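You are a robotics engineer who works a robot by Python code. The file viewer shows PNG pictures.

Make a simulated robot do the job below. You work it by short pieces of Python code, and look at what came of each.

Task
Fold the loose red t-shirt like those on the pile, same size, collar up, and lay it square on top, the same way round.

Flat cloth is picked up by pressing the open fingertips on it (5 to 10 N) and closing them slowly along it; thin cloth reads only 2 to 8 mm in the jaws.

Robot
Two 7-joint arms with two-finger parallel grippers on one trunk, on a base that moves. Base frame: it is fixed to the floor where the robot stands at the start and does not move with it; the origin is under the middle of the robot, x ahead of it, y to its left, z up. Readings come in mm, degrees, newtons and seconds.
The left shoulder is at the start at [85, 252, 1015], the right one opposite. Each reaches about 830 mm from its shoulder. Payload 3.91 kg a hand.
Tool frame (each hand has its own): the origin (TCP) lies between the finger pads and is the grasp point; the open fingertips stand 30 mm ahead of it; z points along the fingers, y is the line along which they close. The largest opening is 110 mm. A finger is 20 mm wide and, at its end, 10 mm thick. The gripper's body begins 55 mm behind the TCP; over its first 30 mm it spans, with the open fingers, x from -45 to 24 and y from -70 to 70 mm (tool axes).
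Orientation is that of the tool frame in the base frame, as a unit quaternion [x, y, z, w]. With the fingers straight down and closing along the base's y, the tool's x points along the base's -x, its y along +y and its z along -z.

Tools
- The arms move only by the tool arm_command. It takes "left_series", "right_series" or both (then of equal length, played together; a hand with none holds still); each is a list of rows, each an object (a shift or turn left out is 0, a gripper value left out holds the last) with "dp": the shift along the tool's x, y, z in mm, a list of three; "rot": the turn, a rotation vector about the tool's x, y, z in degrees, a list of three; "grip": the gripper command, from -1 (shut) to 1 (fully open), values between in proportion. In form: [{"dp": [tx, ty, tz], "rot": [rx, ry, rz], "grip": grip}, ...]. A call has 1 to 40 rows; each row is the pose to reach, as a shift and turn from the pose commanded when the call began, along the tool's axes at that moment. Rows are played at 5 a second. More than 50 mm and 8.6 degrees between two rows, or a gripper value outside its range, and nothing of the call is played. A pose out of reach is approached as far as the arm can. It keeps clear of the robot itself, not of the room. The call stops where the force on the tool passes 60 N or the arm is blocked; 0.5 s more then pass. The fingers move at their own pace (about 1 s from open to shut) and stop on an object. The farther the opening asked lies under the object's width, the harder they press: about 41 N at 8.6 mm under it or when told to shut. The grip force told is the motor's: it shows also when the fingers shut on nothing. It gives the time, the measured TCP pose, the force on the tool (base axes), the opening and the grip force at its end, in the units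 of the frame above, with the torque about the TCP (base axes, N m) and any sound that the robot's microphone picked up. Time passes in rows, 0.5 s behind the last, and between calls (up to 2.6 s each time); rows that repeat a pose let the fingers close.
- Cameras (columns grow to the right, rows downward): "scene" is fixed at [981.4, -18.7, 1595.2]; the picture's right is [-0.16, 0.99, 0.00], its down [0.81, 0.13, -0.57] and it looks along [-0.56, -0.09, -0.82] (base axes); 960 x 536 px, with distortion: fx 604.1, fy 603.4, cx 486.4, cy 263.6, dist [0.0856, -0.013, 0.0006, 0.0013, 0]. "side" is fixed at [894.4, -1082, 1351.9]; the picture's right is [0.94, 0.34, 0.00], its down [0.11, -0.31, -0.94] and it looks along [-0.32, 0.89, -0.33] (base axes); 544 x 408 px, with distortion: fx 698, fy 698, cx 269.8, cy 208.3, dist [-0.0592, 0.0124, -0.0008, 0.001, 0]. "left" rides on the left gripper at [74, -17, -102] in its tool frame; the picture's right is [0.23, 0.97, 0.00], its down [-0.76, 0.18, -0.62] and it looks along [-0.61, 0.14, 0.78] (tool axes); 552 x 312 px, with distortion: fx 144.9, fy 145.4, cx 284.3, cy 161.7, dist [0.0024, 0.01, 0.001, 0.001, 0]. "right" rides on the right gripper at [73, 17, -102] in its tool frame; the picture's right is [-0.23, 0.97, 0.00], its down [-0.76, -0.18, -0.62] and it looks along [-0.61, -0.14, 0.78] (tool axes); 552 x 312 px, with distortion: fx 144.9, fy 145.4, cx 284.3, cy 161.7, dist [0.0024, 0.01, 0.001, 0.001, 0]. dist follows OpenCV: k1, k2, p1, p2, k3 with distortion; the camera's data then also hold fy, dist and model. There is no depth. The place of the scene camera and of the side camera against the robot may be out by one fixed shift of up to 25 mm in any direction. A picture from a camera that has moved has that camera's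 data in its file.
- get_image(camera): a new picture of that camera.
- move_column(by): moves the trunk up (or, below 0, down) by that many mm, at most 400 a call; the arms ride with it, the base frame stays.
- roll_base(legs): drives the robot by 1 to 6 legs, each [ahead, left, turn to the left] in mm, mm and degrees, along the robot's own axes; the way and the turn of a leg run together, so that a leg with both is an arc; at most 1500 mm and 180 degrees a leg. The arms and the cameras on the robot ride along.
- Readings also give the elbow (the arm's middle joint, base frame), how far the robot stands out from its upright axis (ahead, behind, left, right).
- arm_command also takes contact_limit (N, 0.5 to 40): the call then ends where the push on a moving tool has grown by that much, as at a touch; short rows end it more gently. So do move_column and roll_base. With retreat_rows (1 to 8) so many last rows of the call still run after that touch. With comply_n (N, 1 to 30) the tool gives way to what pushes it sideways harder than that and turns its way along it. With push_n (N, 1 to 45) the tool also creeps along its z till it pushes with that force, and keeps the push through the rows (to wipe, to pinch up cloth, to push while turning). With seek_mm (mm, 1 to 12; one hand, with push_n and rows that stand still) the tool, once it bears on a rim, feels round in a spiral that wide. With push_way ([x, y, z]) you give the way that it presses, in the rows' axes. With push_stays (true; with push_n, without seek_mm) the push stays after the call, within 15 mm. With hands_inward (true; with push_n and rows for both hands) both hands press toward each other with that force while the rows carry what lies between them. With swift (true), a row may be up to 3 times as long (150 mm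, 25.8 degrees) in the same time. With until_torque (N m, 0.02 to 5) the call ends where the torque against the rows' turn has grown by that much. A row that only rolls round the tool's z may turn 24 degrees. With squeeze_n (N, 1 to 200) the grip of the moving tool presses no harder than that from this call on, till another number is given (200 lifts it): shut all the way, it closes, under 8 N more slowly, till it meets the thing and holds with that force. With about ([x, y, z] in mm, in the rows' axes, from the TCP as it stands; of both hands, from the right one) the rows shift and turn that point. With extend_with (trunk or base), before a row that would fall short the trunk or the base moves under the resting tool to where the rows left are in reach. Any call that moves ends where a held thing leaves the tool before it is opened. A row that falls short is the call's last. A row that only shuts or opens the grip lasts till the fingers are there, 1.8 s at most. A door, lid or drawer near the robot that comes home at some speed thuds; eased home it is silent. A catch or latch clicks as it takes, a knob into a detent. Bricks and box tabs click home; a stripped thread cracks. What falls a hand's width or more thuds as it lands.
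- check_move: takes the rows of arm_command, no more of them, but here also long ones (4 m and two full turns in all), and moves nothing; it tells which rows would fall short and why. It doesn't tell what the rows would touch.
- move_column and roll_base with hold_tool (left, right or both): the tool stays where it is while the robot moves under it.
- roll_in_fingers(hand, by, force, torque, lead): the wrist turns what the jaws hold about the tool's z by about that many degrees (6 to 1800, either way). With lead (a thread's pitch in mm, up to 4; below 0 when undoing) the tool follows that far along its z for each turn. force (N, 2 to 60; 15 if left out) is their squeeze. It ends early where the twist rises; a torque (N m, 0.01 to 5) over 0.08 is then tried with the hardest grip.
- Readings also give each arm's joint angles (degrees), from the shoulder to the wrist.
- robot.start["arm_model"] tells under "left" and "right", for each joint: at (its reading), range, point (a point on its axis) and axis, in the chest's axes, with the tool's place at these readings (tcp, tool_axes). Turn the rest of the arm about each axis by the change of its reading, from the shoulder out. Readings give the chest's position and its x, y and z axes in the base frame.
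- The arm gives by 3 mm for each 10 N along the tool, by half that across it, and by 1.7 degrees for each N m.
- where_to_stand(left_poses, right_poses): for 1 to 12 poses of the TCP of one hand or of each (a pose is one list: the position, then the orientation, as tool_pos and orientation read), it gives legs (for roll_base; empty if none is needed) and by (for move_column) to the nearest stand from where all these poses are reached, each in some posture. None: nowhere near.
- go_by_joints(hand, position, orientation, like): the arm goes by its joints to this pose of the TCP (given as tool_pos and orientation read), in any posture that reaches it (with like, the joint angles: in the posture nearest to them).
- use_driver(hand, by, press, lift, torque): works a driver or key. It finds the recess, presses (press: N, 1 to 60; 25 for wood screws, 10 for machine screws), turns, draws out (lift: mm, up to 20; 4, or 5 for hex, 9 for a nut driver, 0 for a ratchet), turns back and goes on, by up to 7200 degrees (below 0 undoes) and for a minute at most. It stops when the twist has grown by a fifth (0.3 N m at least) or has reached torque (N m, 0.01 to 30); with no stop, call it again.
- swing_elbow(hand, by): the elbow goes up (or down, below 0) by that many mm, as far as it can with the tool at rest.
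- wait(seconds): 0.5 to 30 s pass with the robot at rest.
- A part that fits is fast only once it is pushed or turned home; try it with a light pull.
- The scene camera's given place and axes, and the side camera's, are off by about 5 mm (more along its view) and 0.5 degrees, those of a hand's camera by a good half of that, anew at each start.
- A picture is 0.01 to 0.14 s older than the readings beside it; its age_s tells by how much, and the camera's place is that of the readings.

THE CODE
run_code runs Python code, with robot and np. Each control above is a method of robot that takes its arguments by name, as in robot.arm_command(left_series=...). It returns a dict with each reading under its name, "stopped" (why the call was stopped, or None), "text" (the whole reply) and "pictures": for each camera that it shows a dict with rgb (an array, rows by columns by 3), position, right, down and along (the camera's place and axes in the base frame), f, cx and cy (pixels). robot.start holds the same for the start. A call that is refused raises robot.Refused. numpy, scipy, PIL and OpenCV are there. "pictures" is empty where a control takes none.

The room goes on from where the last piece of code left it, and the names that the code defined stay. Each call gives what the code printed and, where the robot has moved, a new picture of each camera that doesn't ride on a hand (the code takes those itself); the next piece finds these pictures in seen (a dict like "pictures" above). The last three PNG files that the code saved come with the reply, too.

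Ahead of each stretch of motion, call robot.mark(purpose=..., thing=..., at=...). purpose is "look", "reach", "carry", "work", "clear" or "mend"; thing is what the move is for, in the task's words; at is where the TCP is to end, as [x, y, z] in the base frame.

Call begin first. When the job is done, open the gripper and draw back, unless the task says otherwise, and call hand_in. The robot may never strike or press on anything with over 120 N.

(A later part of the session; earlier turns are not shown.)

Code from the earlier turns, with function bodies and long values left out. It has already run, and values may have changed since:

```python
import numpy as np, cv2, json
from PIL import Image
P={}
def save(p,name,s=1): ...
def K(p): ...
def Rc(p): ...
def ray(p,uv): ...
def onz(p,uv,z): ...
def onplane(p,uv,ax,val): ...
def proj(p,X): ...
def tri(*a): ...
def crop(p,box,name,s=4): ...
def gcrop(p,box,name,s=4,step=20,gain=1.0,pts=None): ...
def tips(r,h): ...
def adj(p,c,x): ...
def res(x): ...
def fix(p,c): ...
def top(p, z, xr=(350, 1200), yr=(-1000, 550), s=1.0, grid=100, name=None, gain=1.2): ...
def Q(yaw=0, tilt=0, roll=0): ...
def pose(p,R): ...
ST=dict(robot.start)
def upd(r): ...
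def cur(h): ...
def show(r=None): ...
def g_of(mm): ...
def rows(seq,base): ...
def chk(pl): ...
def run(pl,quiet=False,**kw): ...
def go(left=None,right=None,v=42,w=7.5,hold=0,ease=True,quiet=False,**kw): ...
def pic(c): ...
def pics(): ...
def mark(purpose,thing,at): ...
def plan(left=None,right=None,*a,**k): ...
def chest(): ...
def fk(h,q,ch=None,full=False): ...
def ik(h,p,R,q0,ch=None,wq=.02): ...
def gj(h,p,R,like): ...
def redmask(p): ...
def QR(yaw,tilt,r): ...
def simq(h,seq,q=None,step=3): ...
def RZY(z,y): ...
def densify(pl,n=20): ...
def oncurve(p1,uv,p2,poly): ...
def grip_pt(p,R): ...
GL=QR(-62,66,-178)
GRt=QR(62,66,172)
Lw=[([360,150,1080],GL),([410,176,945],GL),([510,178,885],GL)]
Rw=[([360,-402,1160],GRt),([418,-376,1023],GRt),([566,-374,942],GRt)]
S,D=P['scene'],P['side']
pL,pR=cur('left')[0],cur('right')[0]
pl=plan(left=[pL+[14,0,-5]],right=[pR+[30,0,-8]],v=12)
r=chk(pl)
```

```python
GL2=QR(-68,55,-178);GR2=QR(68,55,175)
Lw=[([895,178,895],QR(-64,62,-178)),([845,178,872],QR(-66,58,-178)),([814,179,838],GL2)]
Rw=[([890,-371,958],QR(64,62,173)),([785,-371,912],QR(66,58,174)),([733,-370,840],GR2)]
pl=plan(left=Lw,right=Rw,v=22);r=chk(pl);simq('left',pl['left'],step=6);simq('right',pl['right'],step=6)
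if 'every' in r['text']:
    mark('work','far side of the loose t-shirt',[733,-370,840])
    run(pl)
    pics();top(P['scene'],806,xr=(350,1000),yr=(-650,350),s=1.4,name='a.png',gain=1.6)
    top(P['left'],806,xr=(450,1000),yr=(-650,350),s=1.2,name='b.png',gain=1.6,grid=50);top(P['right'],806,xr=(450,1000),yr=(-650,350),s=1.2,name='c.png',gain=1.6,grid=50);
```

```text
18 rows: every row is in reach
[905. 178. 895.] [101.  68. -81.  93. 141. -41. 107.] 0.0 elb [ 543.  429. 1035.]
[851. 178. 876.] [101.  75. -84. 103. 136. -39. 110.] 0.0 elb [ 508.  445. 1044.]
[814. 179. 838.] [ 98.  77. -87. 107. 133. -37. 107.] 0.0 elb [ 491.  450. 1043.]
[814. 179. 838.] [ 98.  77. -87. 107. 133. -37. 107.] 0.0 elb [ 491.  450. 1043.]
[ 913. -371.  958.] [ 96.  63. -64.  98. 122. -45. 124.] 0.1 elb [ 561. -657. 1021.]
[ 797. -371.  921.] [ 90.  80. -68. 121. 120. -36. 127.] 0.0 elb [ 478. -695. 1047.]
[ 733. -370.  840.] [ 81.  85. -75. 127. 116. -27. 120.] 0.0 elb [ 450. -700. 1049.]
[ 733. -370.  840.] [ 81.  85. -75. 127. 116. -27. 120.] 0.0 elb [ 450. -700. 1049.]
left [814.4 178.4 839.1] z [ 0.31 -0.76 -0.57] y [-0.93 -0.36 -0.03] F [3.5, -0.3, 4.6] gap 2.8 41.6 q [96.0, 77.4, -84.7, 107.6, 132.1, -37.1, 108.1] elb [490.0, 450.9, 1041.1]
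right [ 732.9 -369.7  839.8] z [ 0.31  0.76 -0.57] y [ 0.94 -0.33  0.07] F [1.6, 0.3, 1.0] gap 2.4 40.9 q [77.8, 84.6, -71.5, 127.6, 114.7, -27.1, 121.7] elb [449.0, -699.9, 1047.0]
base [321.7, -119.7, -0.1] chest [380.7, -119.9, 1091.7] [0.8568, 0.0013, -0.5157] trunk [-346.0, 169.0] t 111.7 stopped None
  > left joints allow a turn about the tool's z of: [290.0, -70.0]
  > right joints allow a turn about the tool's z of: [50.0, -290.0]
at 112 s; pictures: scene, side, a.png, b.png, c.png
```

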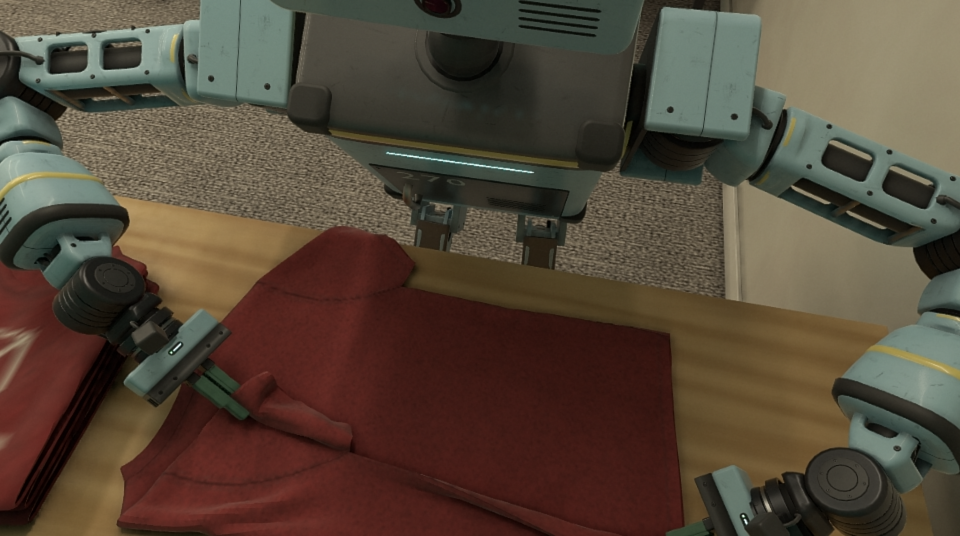

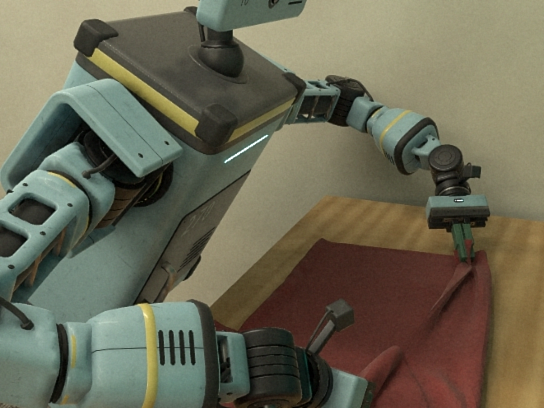

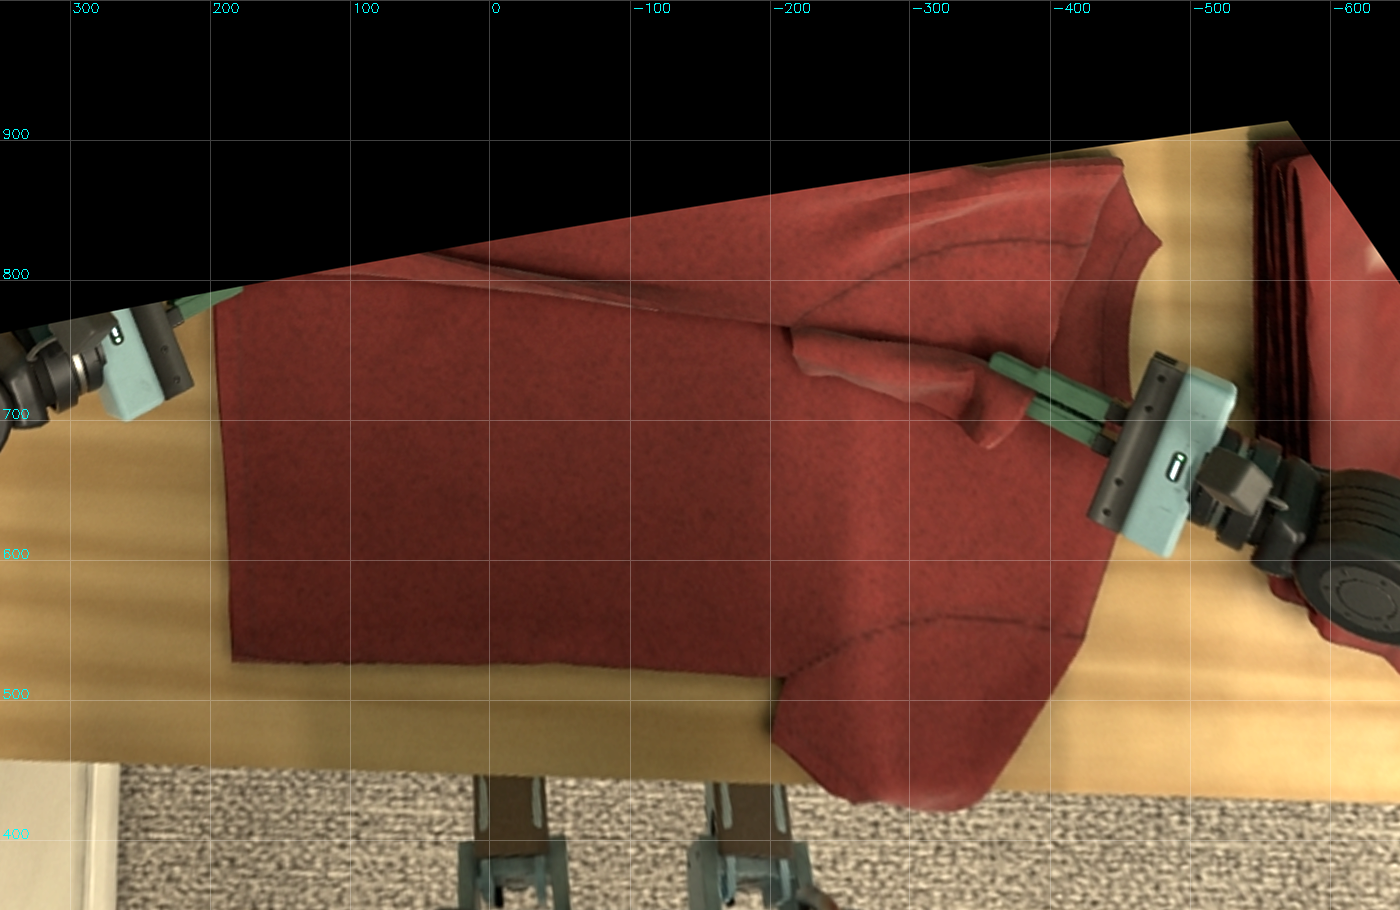

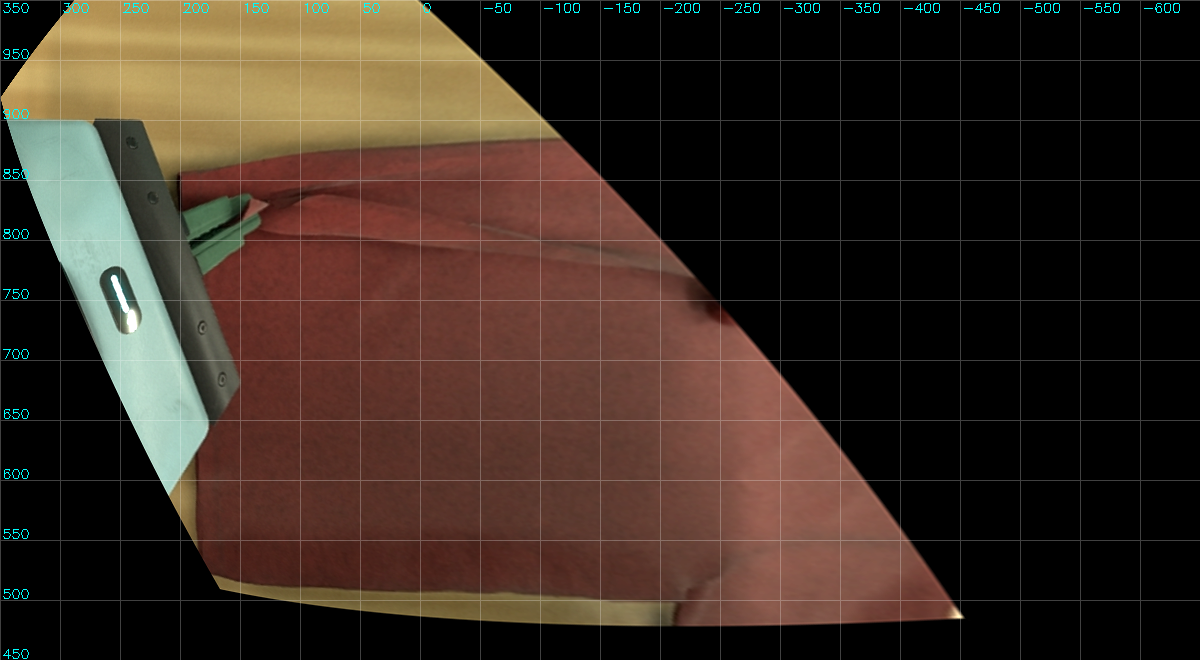

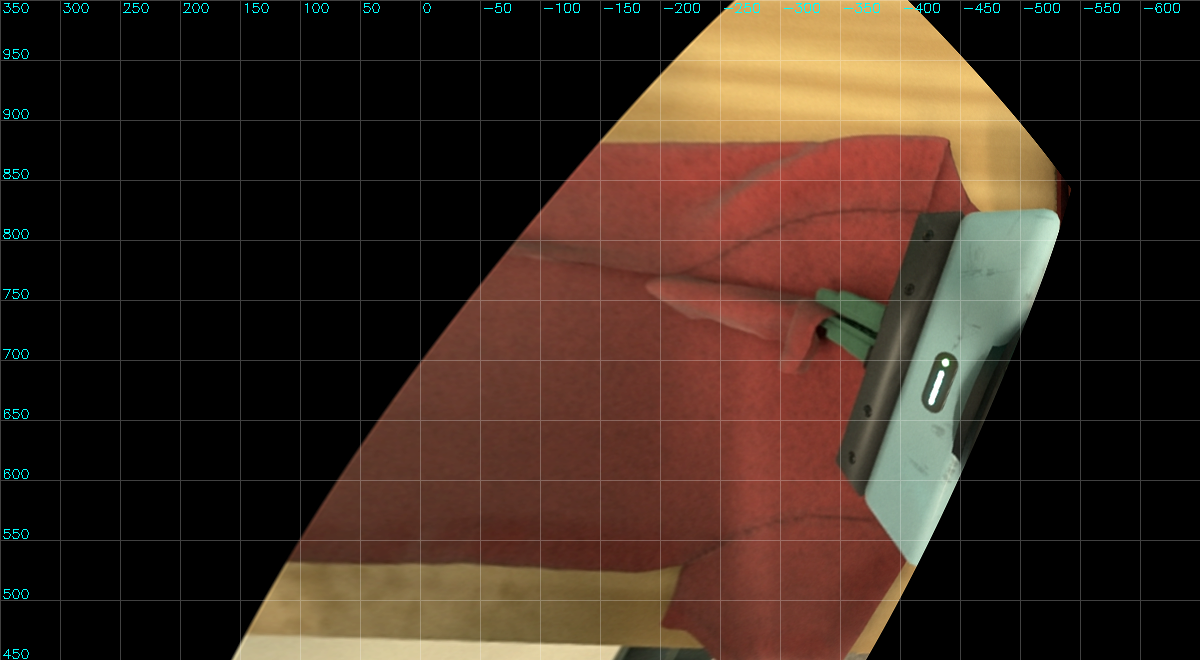

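```python
S,D,L,Rr=P['scene'],P['side'],P['left'],P['right']
top(D,806,xr=(450,1000),yr=(-650,350),s=1.2,name='a.png',gain=1.6,grid=50)
gcrop(D,(400,190,544,400),'b.png',5,gain=1.8)
gcrop(L,(150,0,450,200),'c.png',4,gain=1.9)
```

```text
at 112 s; pictures: a.png, b.png, c.png
```

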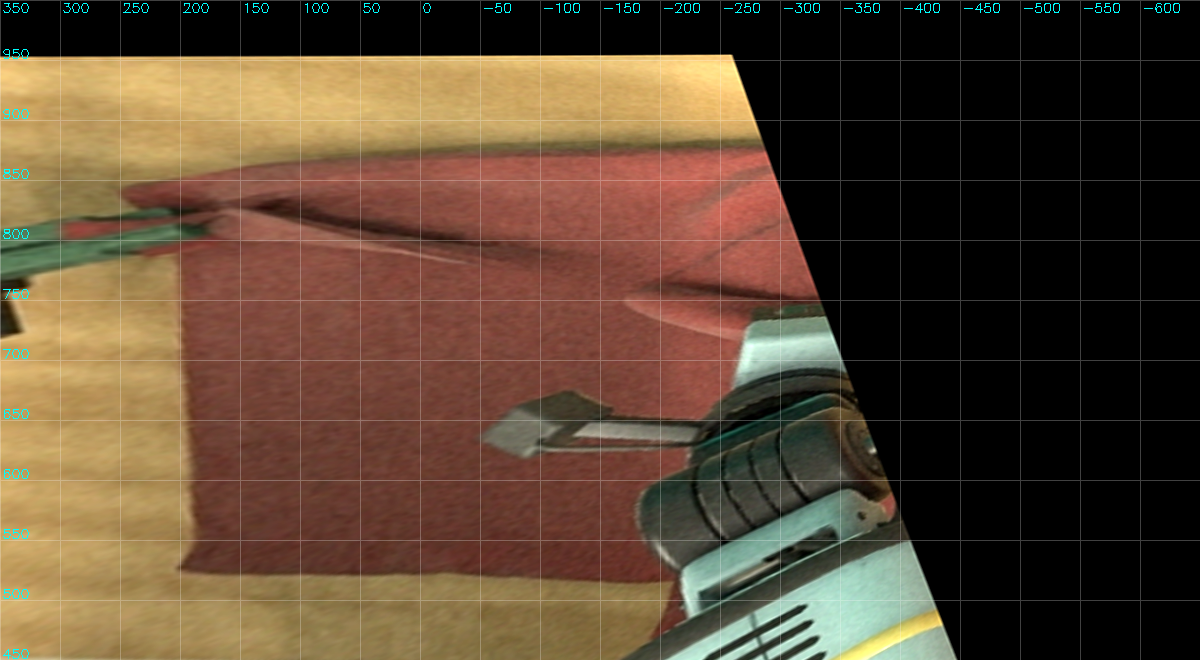

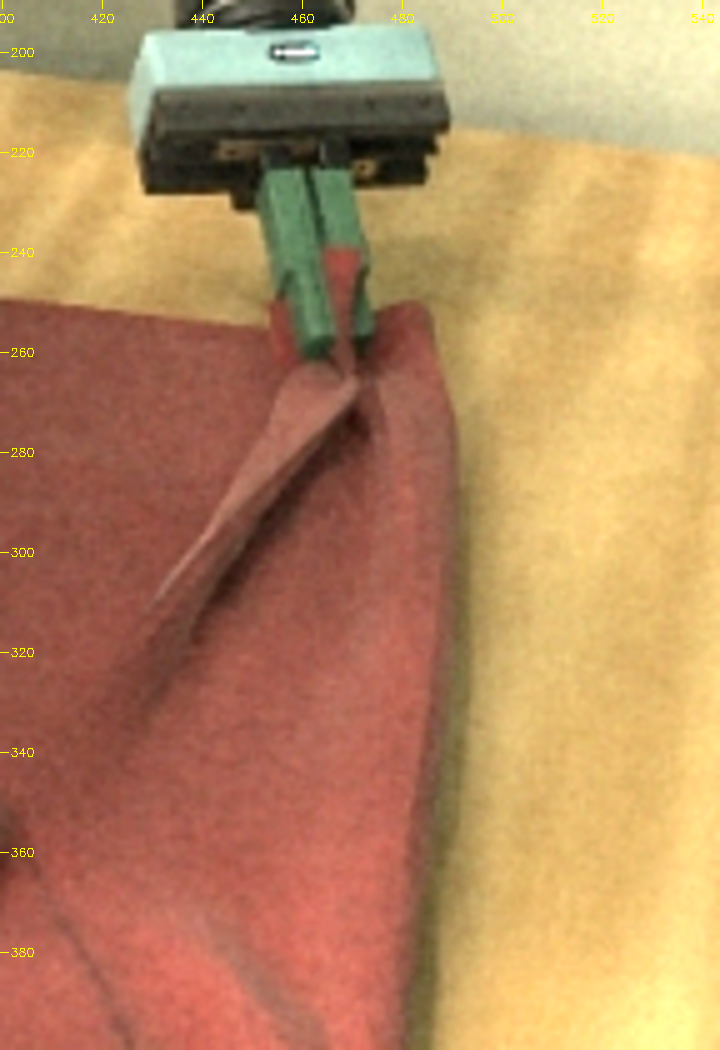

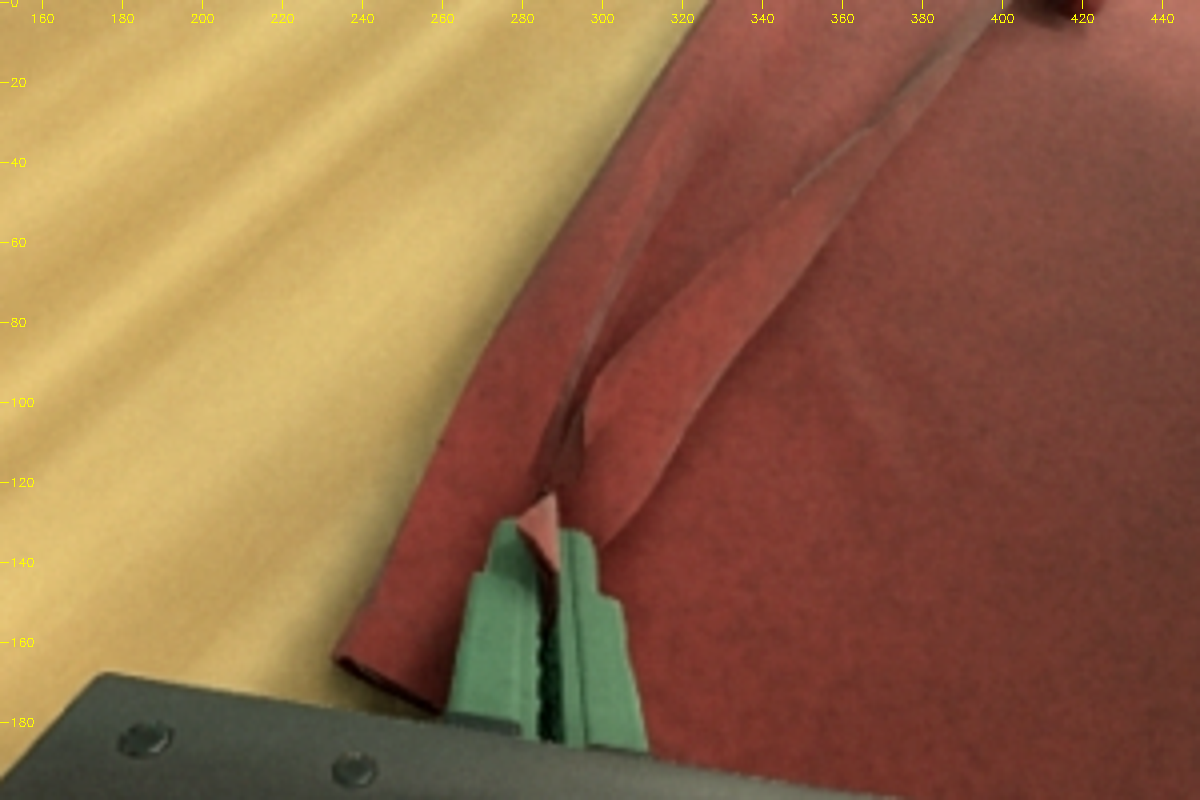

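```python
print('hem fold',tri((L,(234,163)),(D,(484,251))))
print('ridge',tri((L,(296,102)),(D,(470,267))))
print('tab',tri((L,(283,126)),(D,(468,240))))
print('near hem corner',tri((S,(669,334)),(D,(322,239))))
print('tips',[t.round() for t in tips(ST,'left')],proj(D,tips(ST,'left')),proj(L,tips(ST,'left')))
print([onplane(D,(455,250),1,y).round() for y in(170,190,210)])
gcrop(S,(400,420,760,536),'a.png',4,gain=2.0)
gcrop(Rr,(60,0,340,160),'b.png',4,gain=1.8)
```

```text
hem fold (array([847.4, 202.4, 823.7]), [2.8, 2.8])
ridge (array([829.7, 110.8, 825.8]), [2.6, 2.6])
tab (array([820.7, 162.7, 856.6]), [4.9, 4.9])
near hem corner (array([532.5, 183. , 811. ]), [0.4, 0.4])
tips [array([830., 158., 822.]), array([818., 153., 822.])] [[473.71616613 259.07427436]
 [466.79817734 259.31426152]] [[276.87968257 137.44558357]
 [288.91555063 139.93349734]]
[array([794., 170., 830.]), array([792., 190., 822.]), array([791., 210., 814.])]
at 112 s; pictures: a.png, b.png
```

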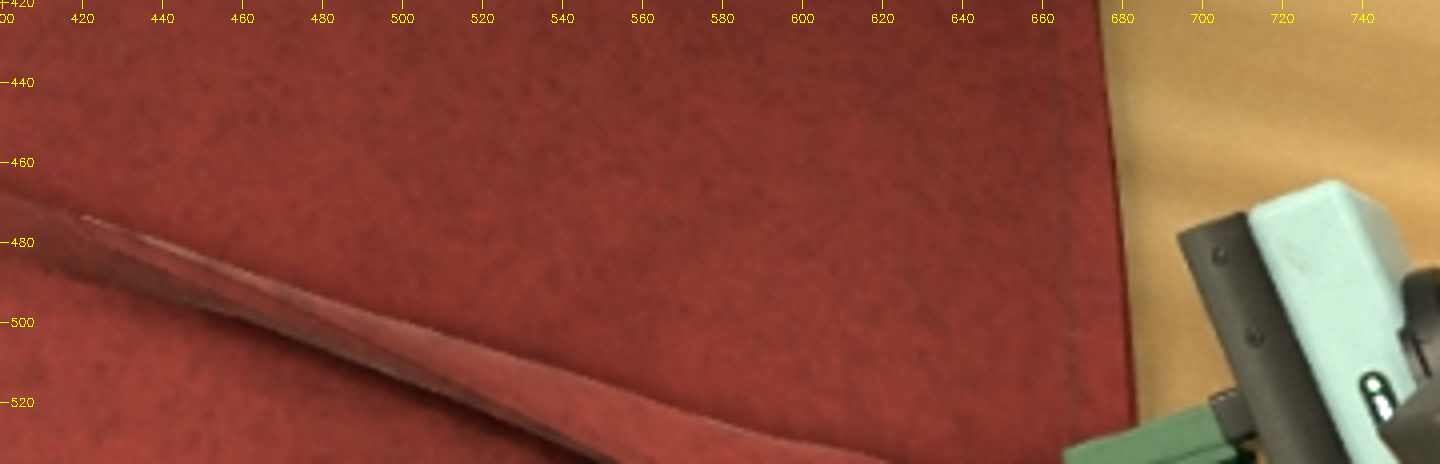

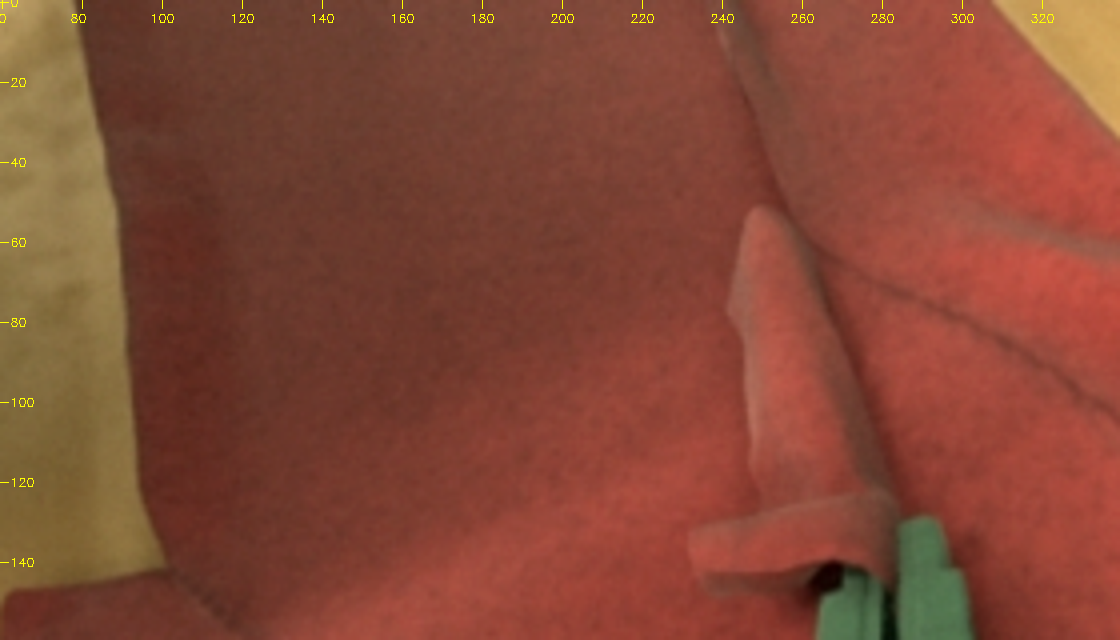

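```python
Lw=[([870,180,885],QR(-70,58,-175)),([915,180,880],QR(-72,60,-170)),([872,180,878],QR(-74,58,-140)),([836,181,850],QR(-76,55,-126))]
Rw=[([780,-371,885],QR(68,56,172)),([830,-372,925],QR(70,58,165)),([782,-372,895],QR(72,57,145)),([742,-371,851],QR(74,55,133))]
pl=plan(left=Lw,right=Rw,v=18,w=6);r=chk(pl);simq('left',pl['left'],step=6);simq('right',pl['right'],step=6)
def views(z=806):
    pics();top(P['scene'],z,xr=(400,950),yr=(-600,300),s=1.4,name='a.png',gain=1.6,grid=50)
    a=top(P['left'],z,xr=(480,980),yr=(-600,300),s=1.2,gain=1.6,grid=50);b=top(P['right'],z,xr=(480,980),yr=(-600,300),s=1.2,gain=1.6,grid=50)
    Image.fromarray(np.vstack([a,b])).save('b.png');top(P['side'],z,xr=(480,980),yr=(-600,300),s=1.2,name='c.png',gain=1.6,grid=50)
if 'every' in r['text']:
    mark('mend','far side of the loose t-shirt',[836,181,850])
    run(pl);views()
```

```text
19 rows: every row is in reach
[881. 180. 884.] [101.  68. -80.  93. 137. -48. 102.] 0.0 elb [ 539.  431. 1034.]
[898. 180. 879.] [ 98.  64. -76.  86. 137. -54.  79.] 0.0 elb [ 557.  420. 1021.]
[840. 181. 854.] [ 92.  71. -75.  98. 133. -51.  53.] 0.0 elb [ 518.  438. 1024.]
[836. 181. 850.] [ 92.  72. -75.  98. 133. -51.  51.] 0.0 elb [ 516.  439. 1024.]
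[ 792. -371.  895.] [ 86.  79. -66. 120. 119. -38. 121.] 0.0 elb [ 481. -693. 1038.]
[ 811. -372.  914.] [ 86.  75. -62. 115. 122. -44. 102.] 0.0 elb [ 497. -687. 1030.]
[ 746. -371.  856.] [ 77.  82. -65. 123. 122. -37.  74.] 0.1 elb [ 461. -697. 1039.]
[ 742. -371.  851.] [ 77.  82. -66. 123. 122. -36.  72.] 0.0 elb [ 459. -698. 1039.]
left [835.9 181.3 848.7] z [ 0.2  -0.79 -0.58] y [-0.69  0.31 -0.65] F [2.2, -0.3, 2.4] gap 2.8 41.3 q [90.3, 71.5, -72.8, 98.3, 131.7, -51.4, 52.7] elb [515.9, 439.0, 1021.0]
right [ 742.4 -371.3  850.7] z [ 0.22  0.79 -0.57] y [0.77 0.22 0.6 ] F [1.1, 0.9, 0.7] gap 2.4 41.1 q [76.1, 82.1, -65.3, 123.3, 121.6, -36.3, 71.5] elb [459.0, -698.2, 1038.9]
base [321.7, -119.7, -0.1] chest [380.9, -119.9, 1091.5] [0.8566, 0.0013, -0.516] trunk [-346.0, 169.0] t 116.3 stopped None
  > left joints allow a turn about the tool's z of: [230.0, -130.0]
  > right joints allow a turn about the tool's z of: [100.0, -250.0]
at 116 s; pictures: scene, side, a.png, b.png, c.png
```

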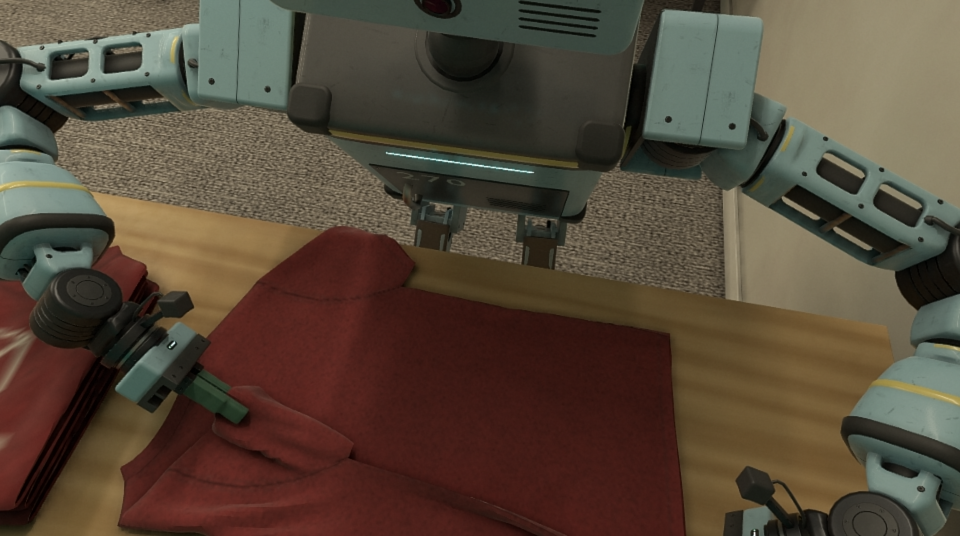

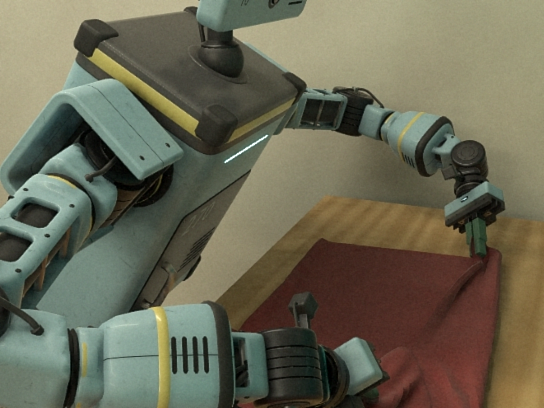

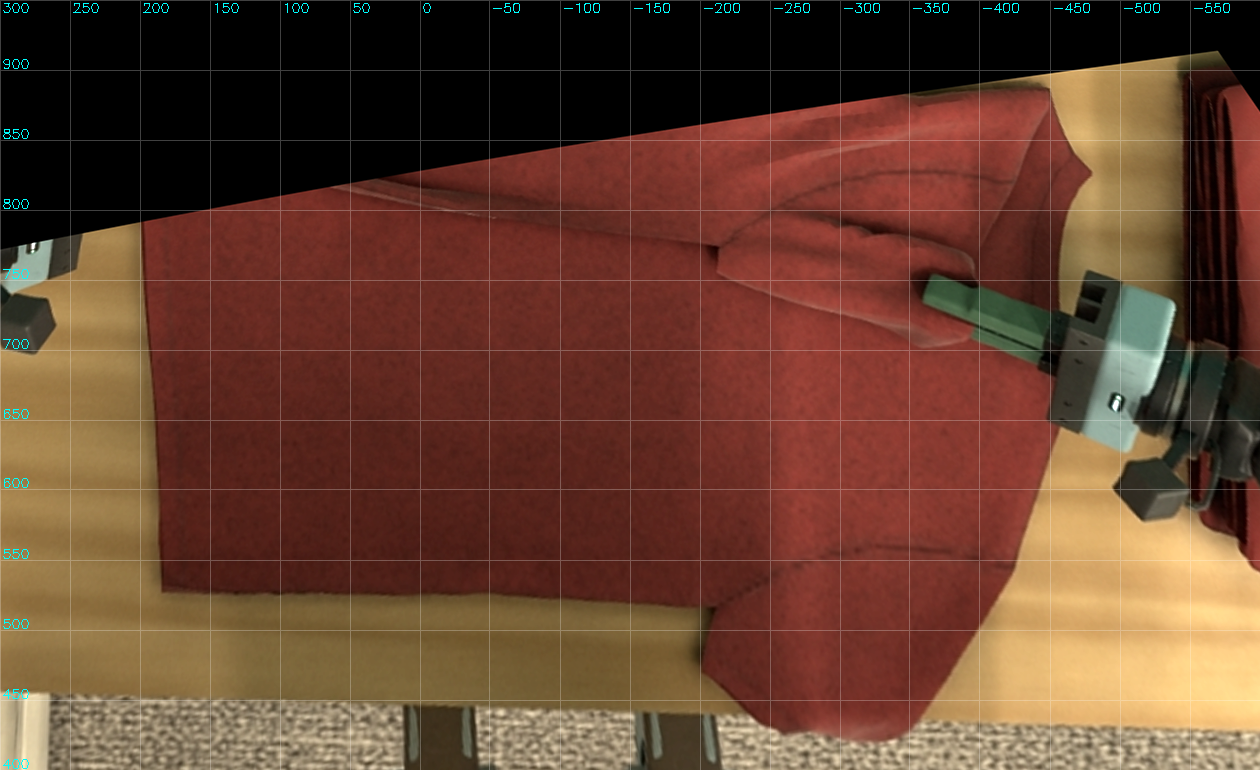

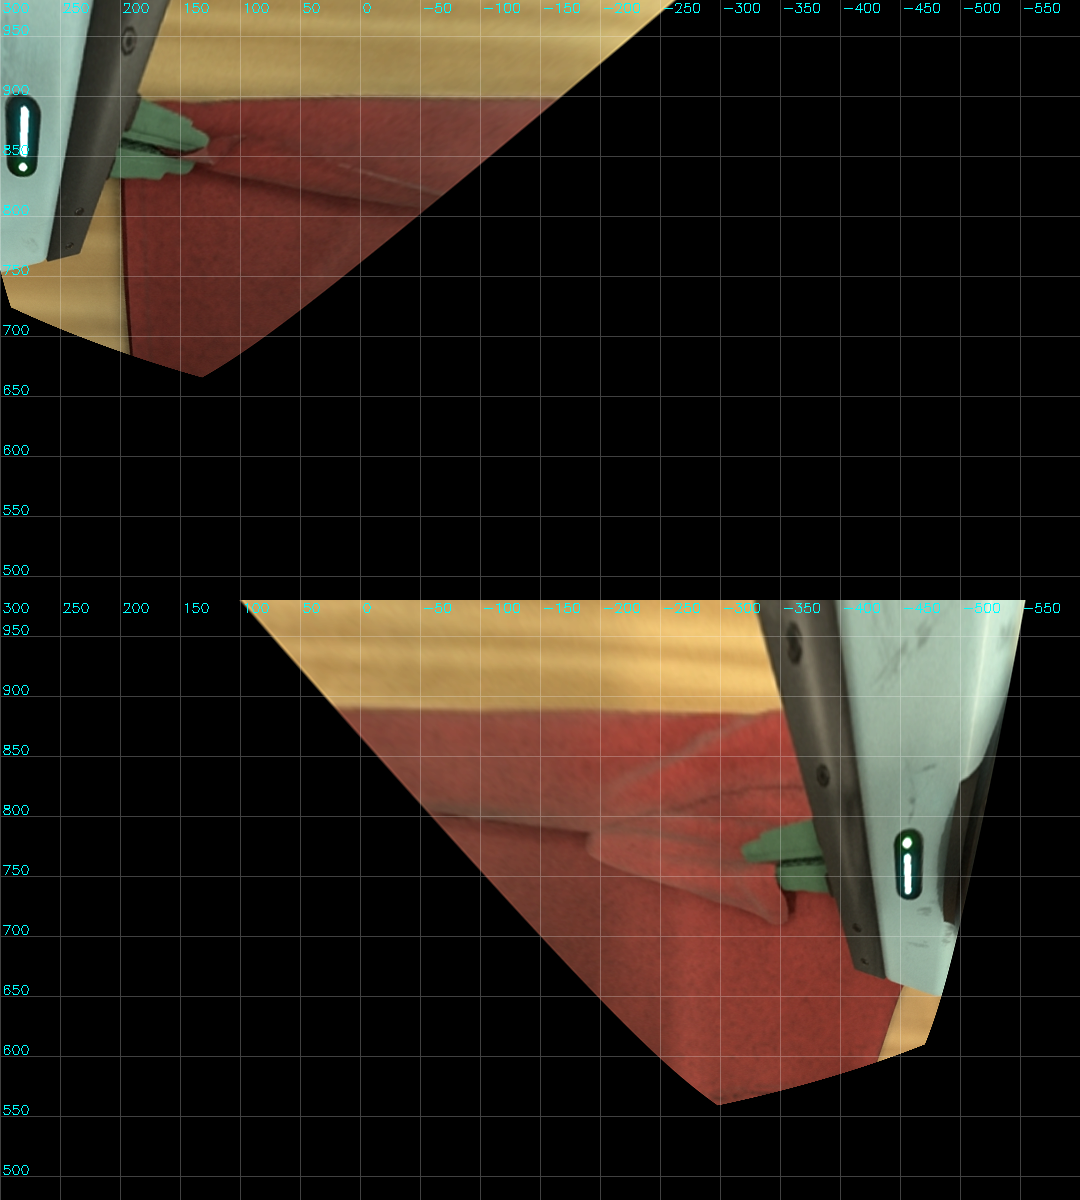

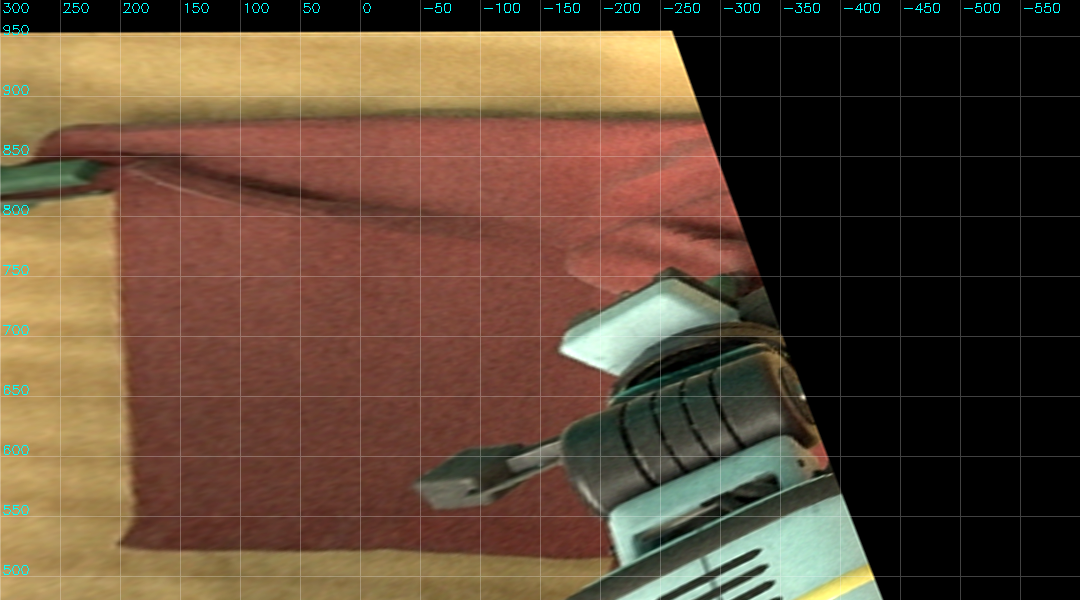

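```python
RL,RR=cur('left')[1],cur('right')[1]
mark('work','far side of the loose t-shirt',[720,-371,850])
go(left=[[833,181,847]],right=[[718,-371,849]],v=10,quiet=True)
mark('clear','loose red t-shirt',[700,-430,900])
go(left=[(None,None,g_of(22))],right=[(None,None,g_of(22))],hold=1,quiet=True)
go(left=[([824,215,856],RL,g_of(24)),([800,235,915],QR(-85,42,-165),g_of(50))],right=[([708,-405,860],RR,g_of(24)),([690,-415,925],QR(85,42,168),g_of(42))],v=[14,28])
views()
```

```text
left [800.5 235.8 915.5] z [ 0.05 -0.67 -0.74] y [-0.98  0.11 -0.17] F [1.4, 0.8, 1.8] gap 48.6 0.1 q [103.5, 77.6, -73.9, 100.4, 125.3, -72.1, 95.8] elb [494.1, 451.0, 1059.9]
right [ 689.7 -415.4  925.3] z [ 0.06  0.67 -0.74] y [0.99 0.07 0.14] F [0.5, -0.1, 0.6] gap 42.4 0.0 q [78.9, 92.6, -52.0, 129.5, 123.6, -59.5, 109.4] elb [417.9, -705.0, 1089.9]
base [321.7, -119.7, -0.1] chest [380.8, -119.9, 1092.0] [0.8569, 0.0013, -0.5155] trunk [-346.0, 169.0] t 121.0 stopped None
  > left joints allow a turn about the tool's z of: [270.0, -80.0]
  > right joints allow a turn about the tool's z of: [60.0, -280.0]
at 121 s; pictures: scene, side, a.png, b.png, c.png
```

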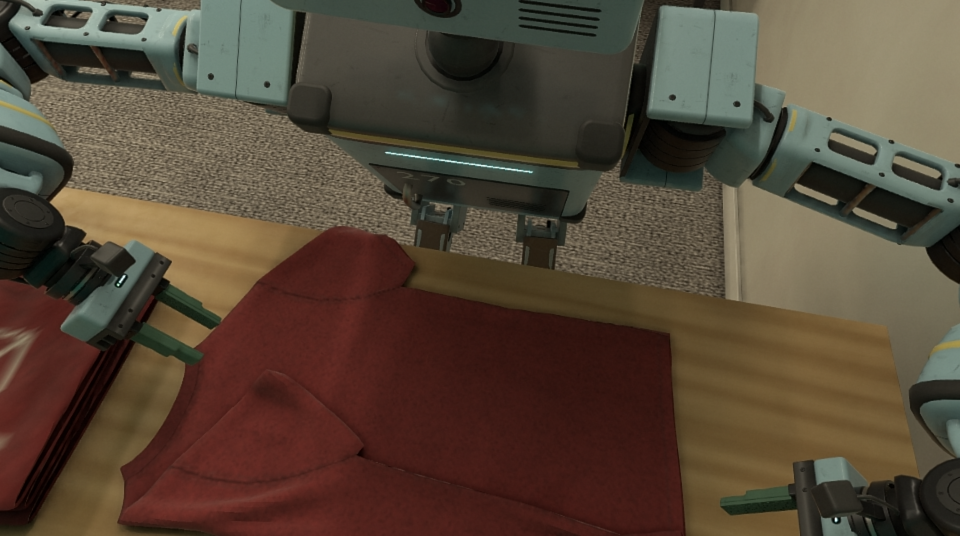

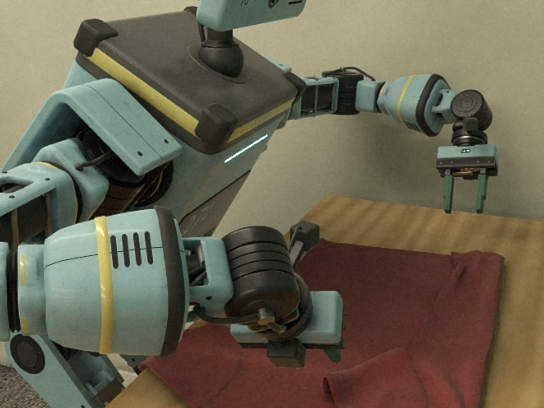

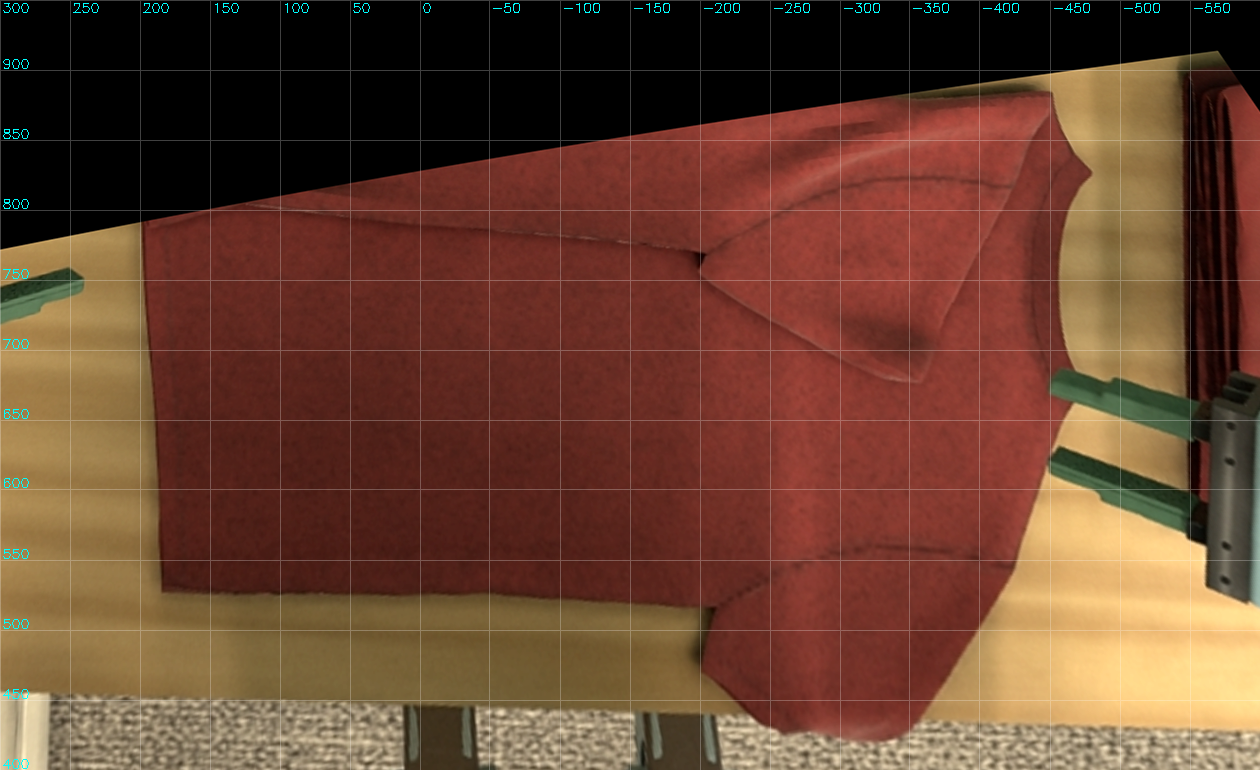

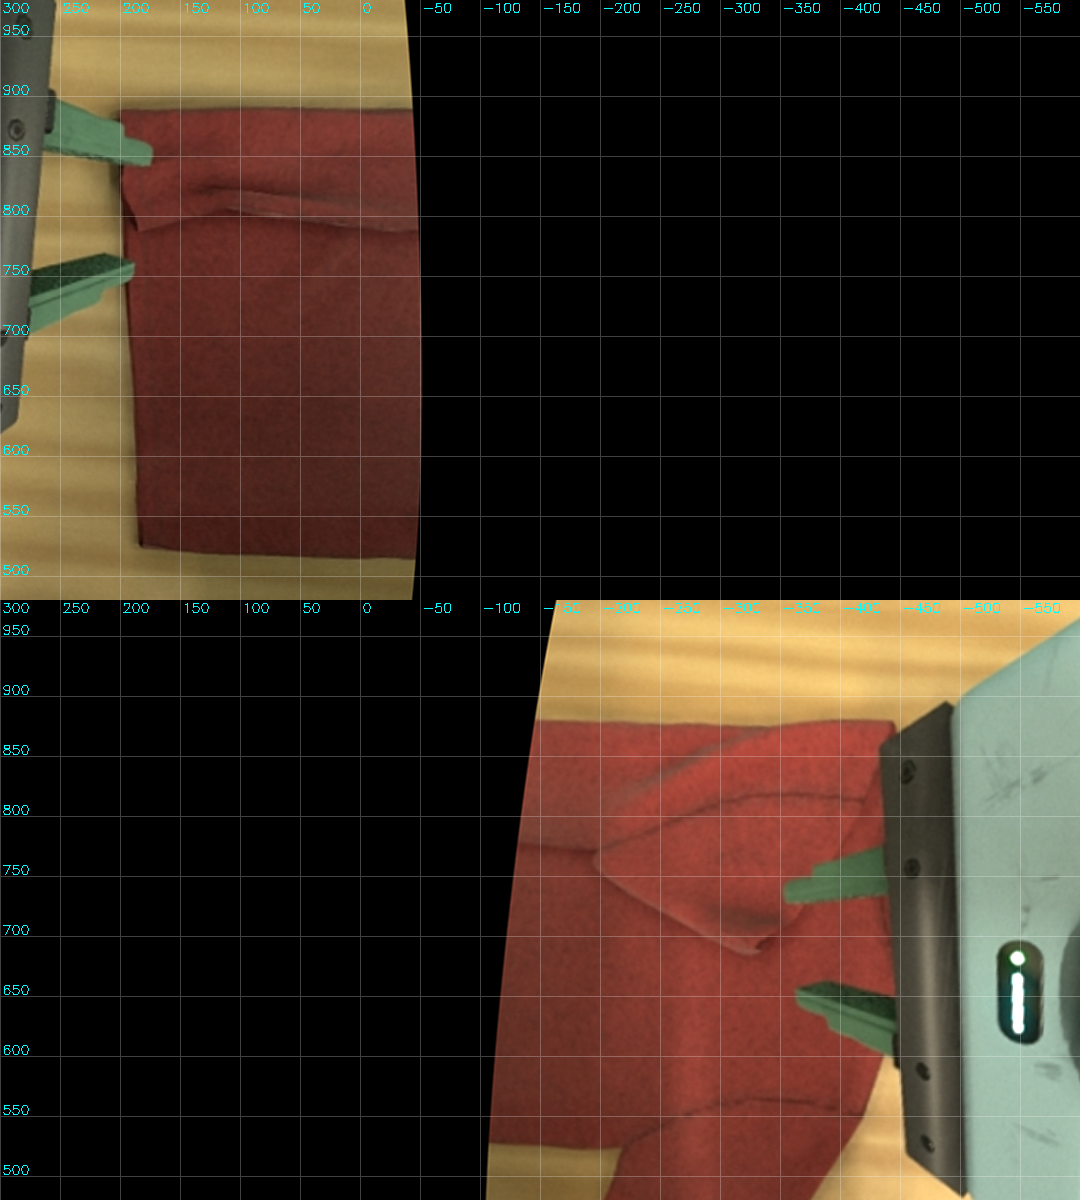

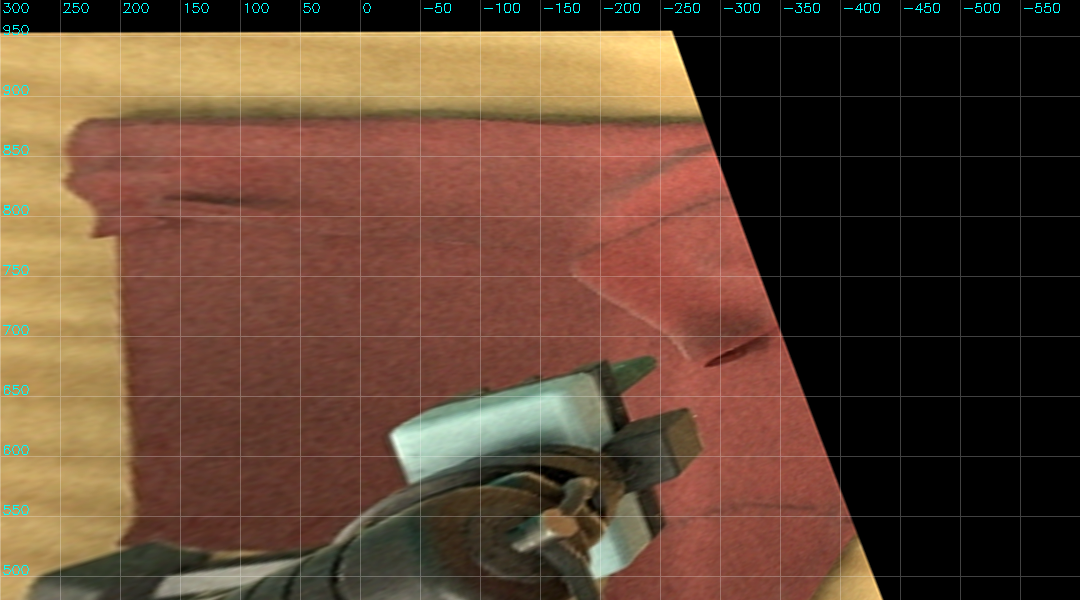

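```python
mark('reach','near side of the loose t-shirt',[537,175,832])
r=upd(robot.roll_base(legs=[[-190,0,0]]));show(r)
GL=QR(-90,35,-177.5);GRt=QR(90,35,180)
print(GL.apply([0,1,0]))
pl=plan(left=[([550,190,875],GL,g_of(50)),[537,175,842]],right=[([472,-365,875],GRt,g_of(40)),[467,-353,844]],v=25);r=chk(pl)
full=plan(left=[([550,190,875],GL),[537,175,832],([615,175,895],QR(-85,45,-190)),([665,175,850],QR(-85,52,-228))],right=[([472,-365,875],GRt),[467,-353,832],([610,-353,950],QR(85,45,190)),([725,-353,852],QR(85,52,228))],v=25);chk(full);simq('left',full['left'],step=6);simq('right',full['right'],step=6)
if 'every' in r['text']:
    run(pl);pics();gcrop(P['left'],(150,40,420,200),'b.png',4,gain=1.8);gcrop(P['right'],(150,40,420,200),'c.png',4,gain=1.6)
    top(P['scene'],806,xr=(400,950),yr=(-600,300),s=1.4,name='a.png',gain=1.6,grid=50)
```

```text
left [609.2 236.1 915.5] z [ 0.06 -0.67 -0.74] y [-0.98  0.11 -0.17] F [1.3, 1.0, 1.9] gap 48.6 0.1 q [103.5, 77.6, -73.9, 100.3, 125.3, -72.1, 95.6] elb [303.0, 450.9, 1059.8]
right [ 499.8 -415.1  925.3] z [ 0.05  0.67 -0.74] y [0.99 0.07 0.14] F [0.0, -0.2, 0.5] gap 42.4 0.0 q [78.9, 92.4, -51.9, 129.2, 123.6, -59.9, 109.4] elb [229.0, -705.1, 1088.9]
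base [128.8, -122.2, 0.1] chest [189.7, -120.2, 1091.9] [0.8572, 0.0028, -0.515] trunk [-346.0, 169.0] t 122.9 stopped None
[-0.99904822  0.03573091 -0.02501905]
7 rows: every row is in reach
21 rows: every row is in reach
[538. 176. 835.] [ 97.  80. -81. 119. 110. -60. 116.] 0.1 elb [ 287.  455. 1051.]
[593. 175. 885.] [101.  75. -77. 109. 121. -63. 123.] 0.0 elb [ 313.  447. 1050.]
[649. 175. 875.] [101.  68. -78.  95. 129. -63. 142.] 0.0 elb [ 352.  429. 1035.]
[665. 175. 850.] [ 99.  65. -80.  89. 133. -61. 149.] 0.0 elb [ 364.  420. 1024.]
[ 467. -354.  834.] [ 73.  81. -60. 137.  96. -56. 137.] 0.1 elb [ 271. -697. 1035.]
[ 567. -353.  931.] [ 87.  71. -52. 121. 112. -67. 144.] 0.0 elb [ 327. -679. 1023.]
[ 686. -353.  906.] [ 91.  55. -56.  92. 115. -70. 157.] 0.0 elb [ 399. -630.  990.]
[ 725. -353.  852.] [ 89.  48. -58.  79. 116. -69. 159.] 0.0 elb [ 420. -603.  967.]
left [537.  174.5 841.8] z [-0.   -0.57 -0.82] y [-1.    0.03 -0.02] F [0.9, 0.8, 1.5] gap 48.6 0.1 q [96.5, 80.0, -78.8, 119.7, 110.4, -60.5, 117.1] elb [286.2, 455.1, 1051.1]
right [ 467.1 -352.8  843.4] z [-0.    0.57 -0.82] y [ 1. -0. -0.] F [0.1, -0.1, 0.7] gap 39.4 0.0 q [72.2, 81.3, -57.0, 137.9, 97.0, -57.0, 137.8] elb [271.0, -697.1, 1036.1]
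base [128.3, -122.2, 0.1] chest [189.8, -120.2, 1091.9] [0.8569, 0.0028, -0.5154] trunk [-346.0, 169.0] t 124.9 stopped None
  > left joints allow a turn about the tool's z of: [290.0, -50.0]
  > right joints allow a turn about the tool's z of: [30.0, -310.0]
at 125 s; pictures: scene, side, b.png, c.png, a.png
```

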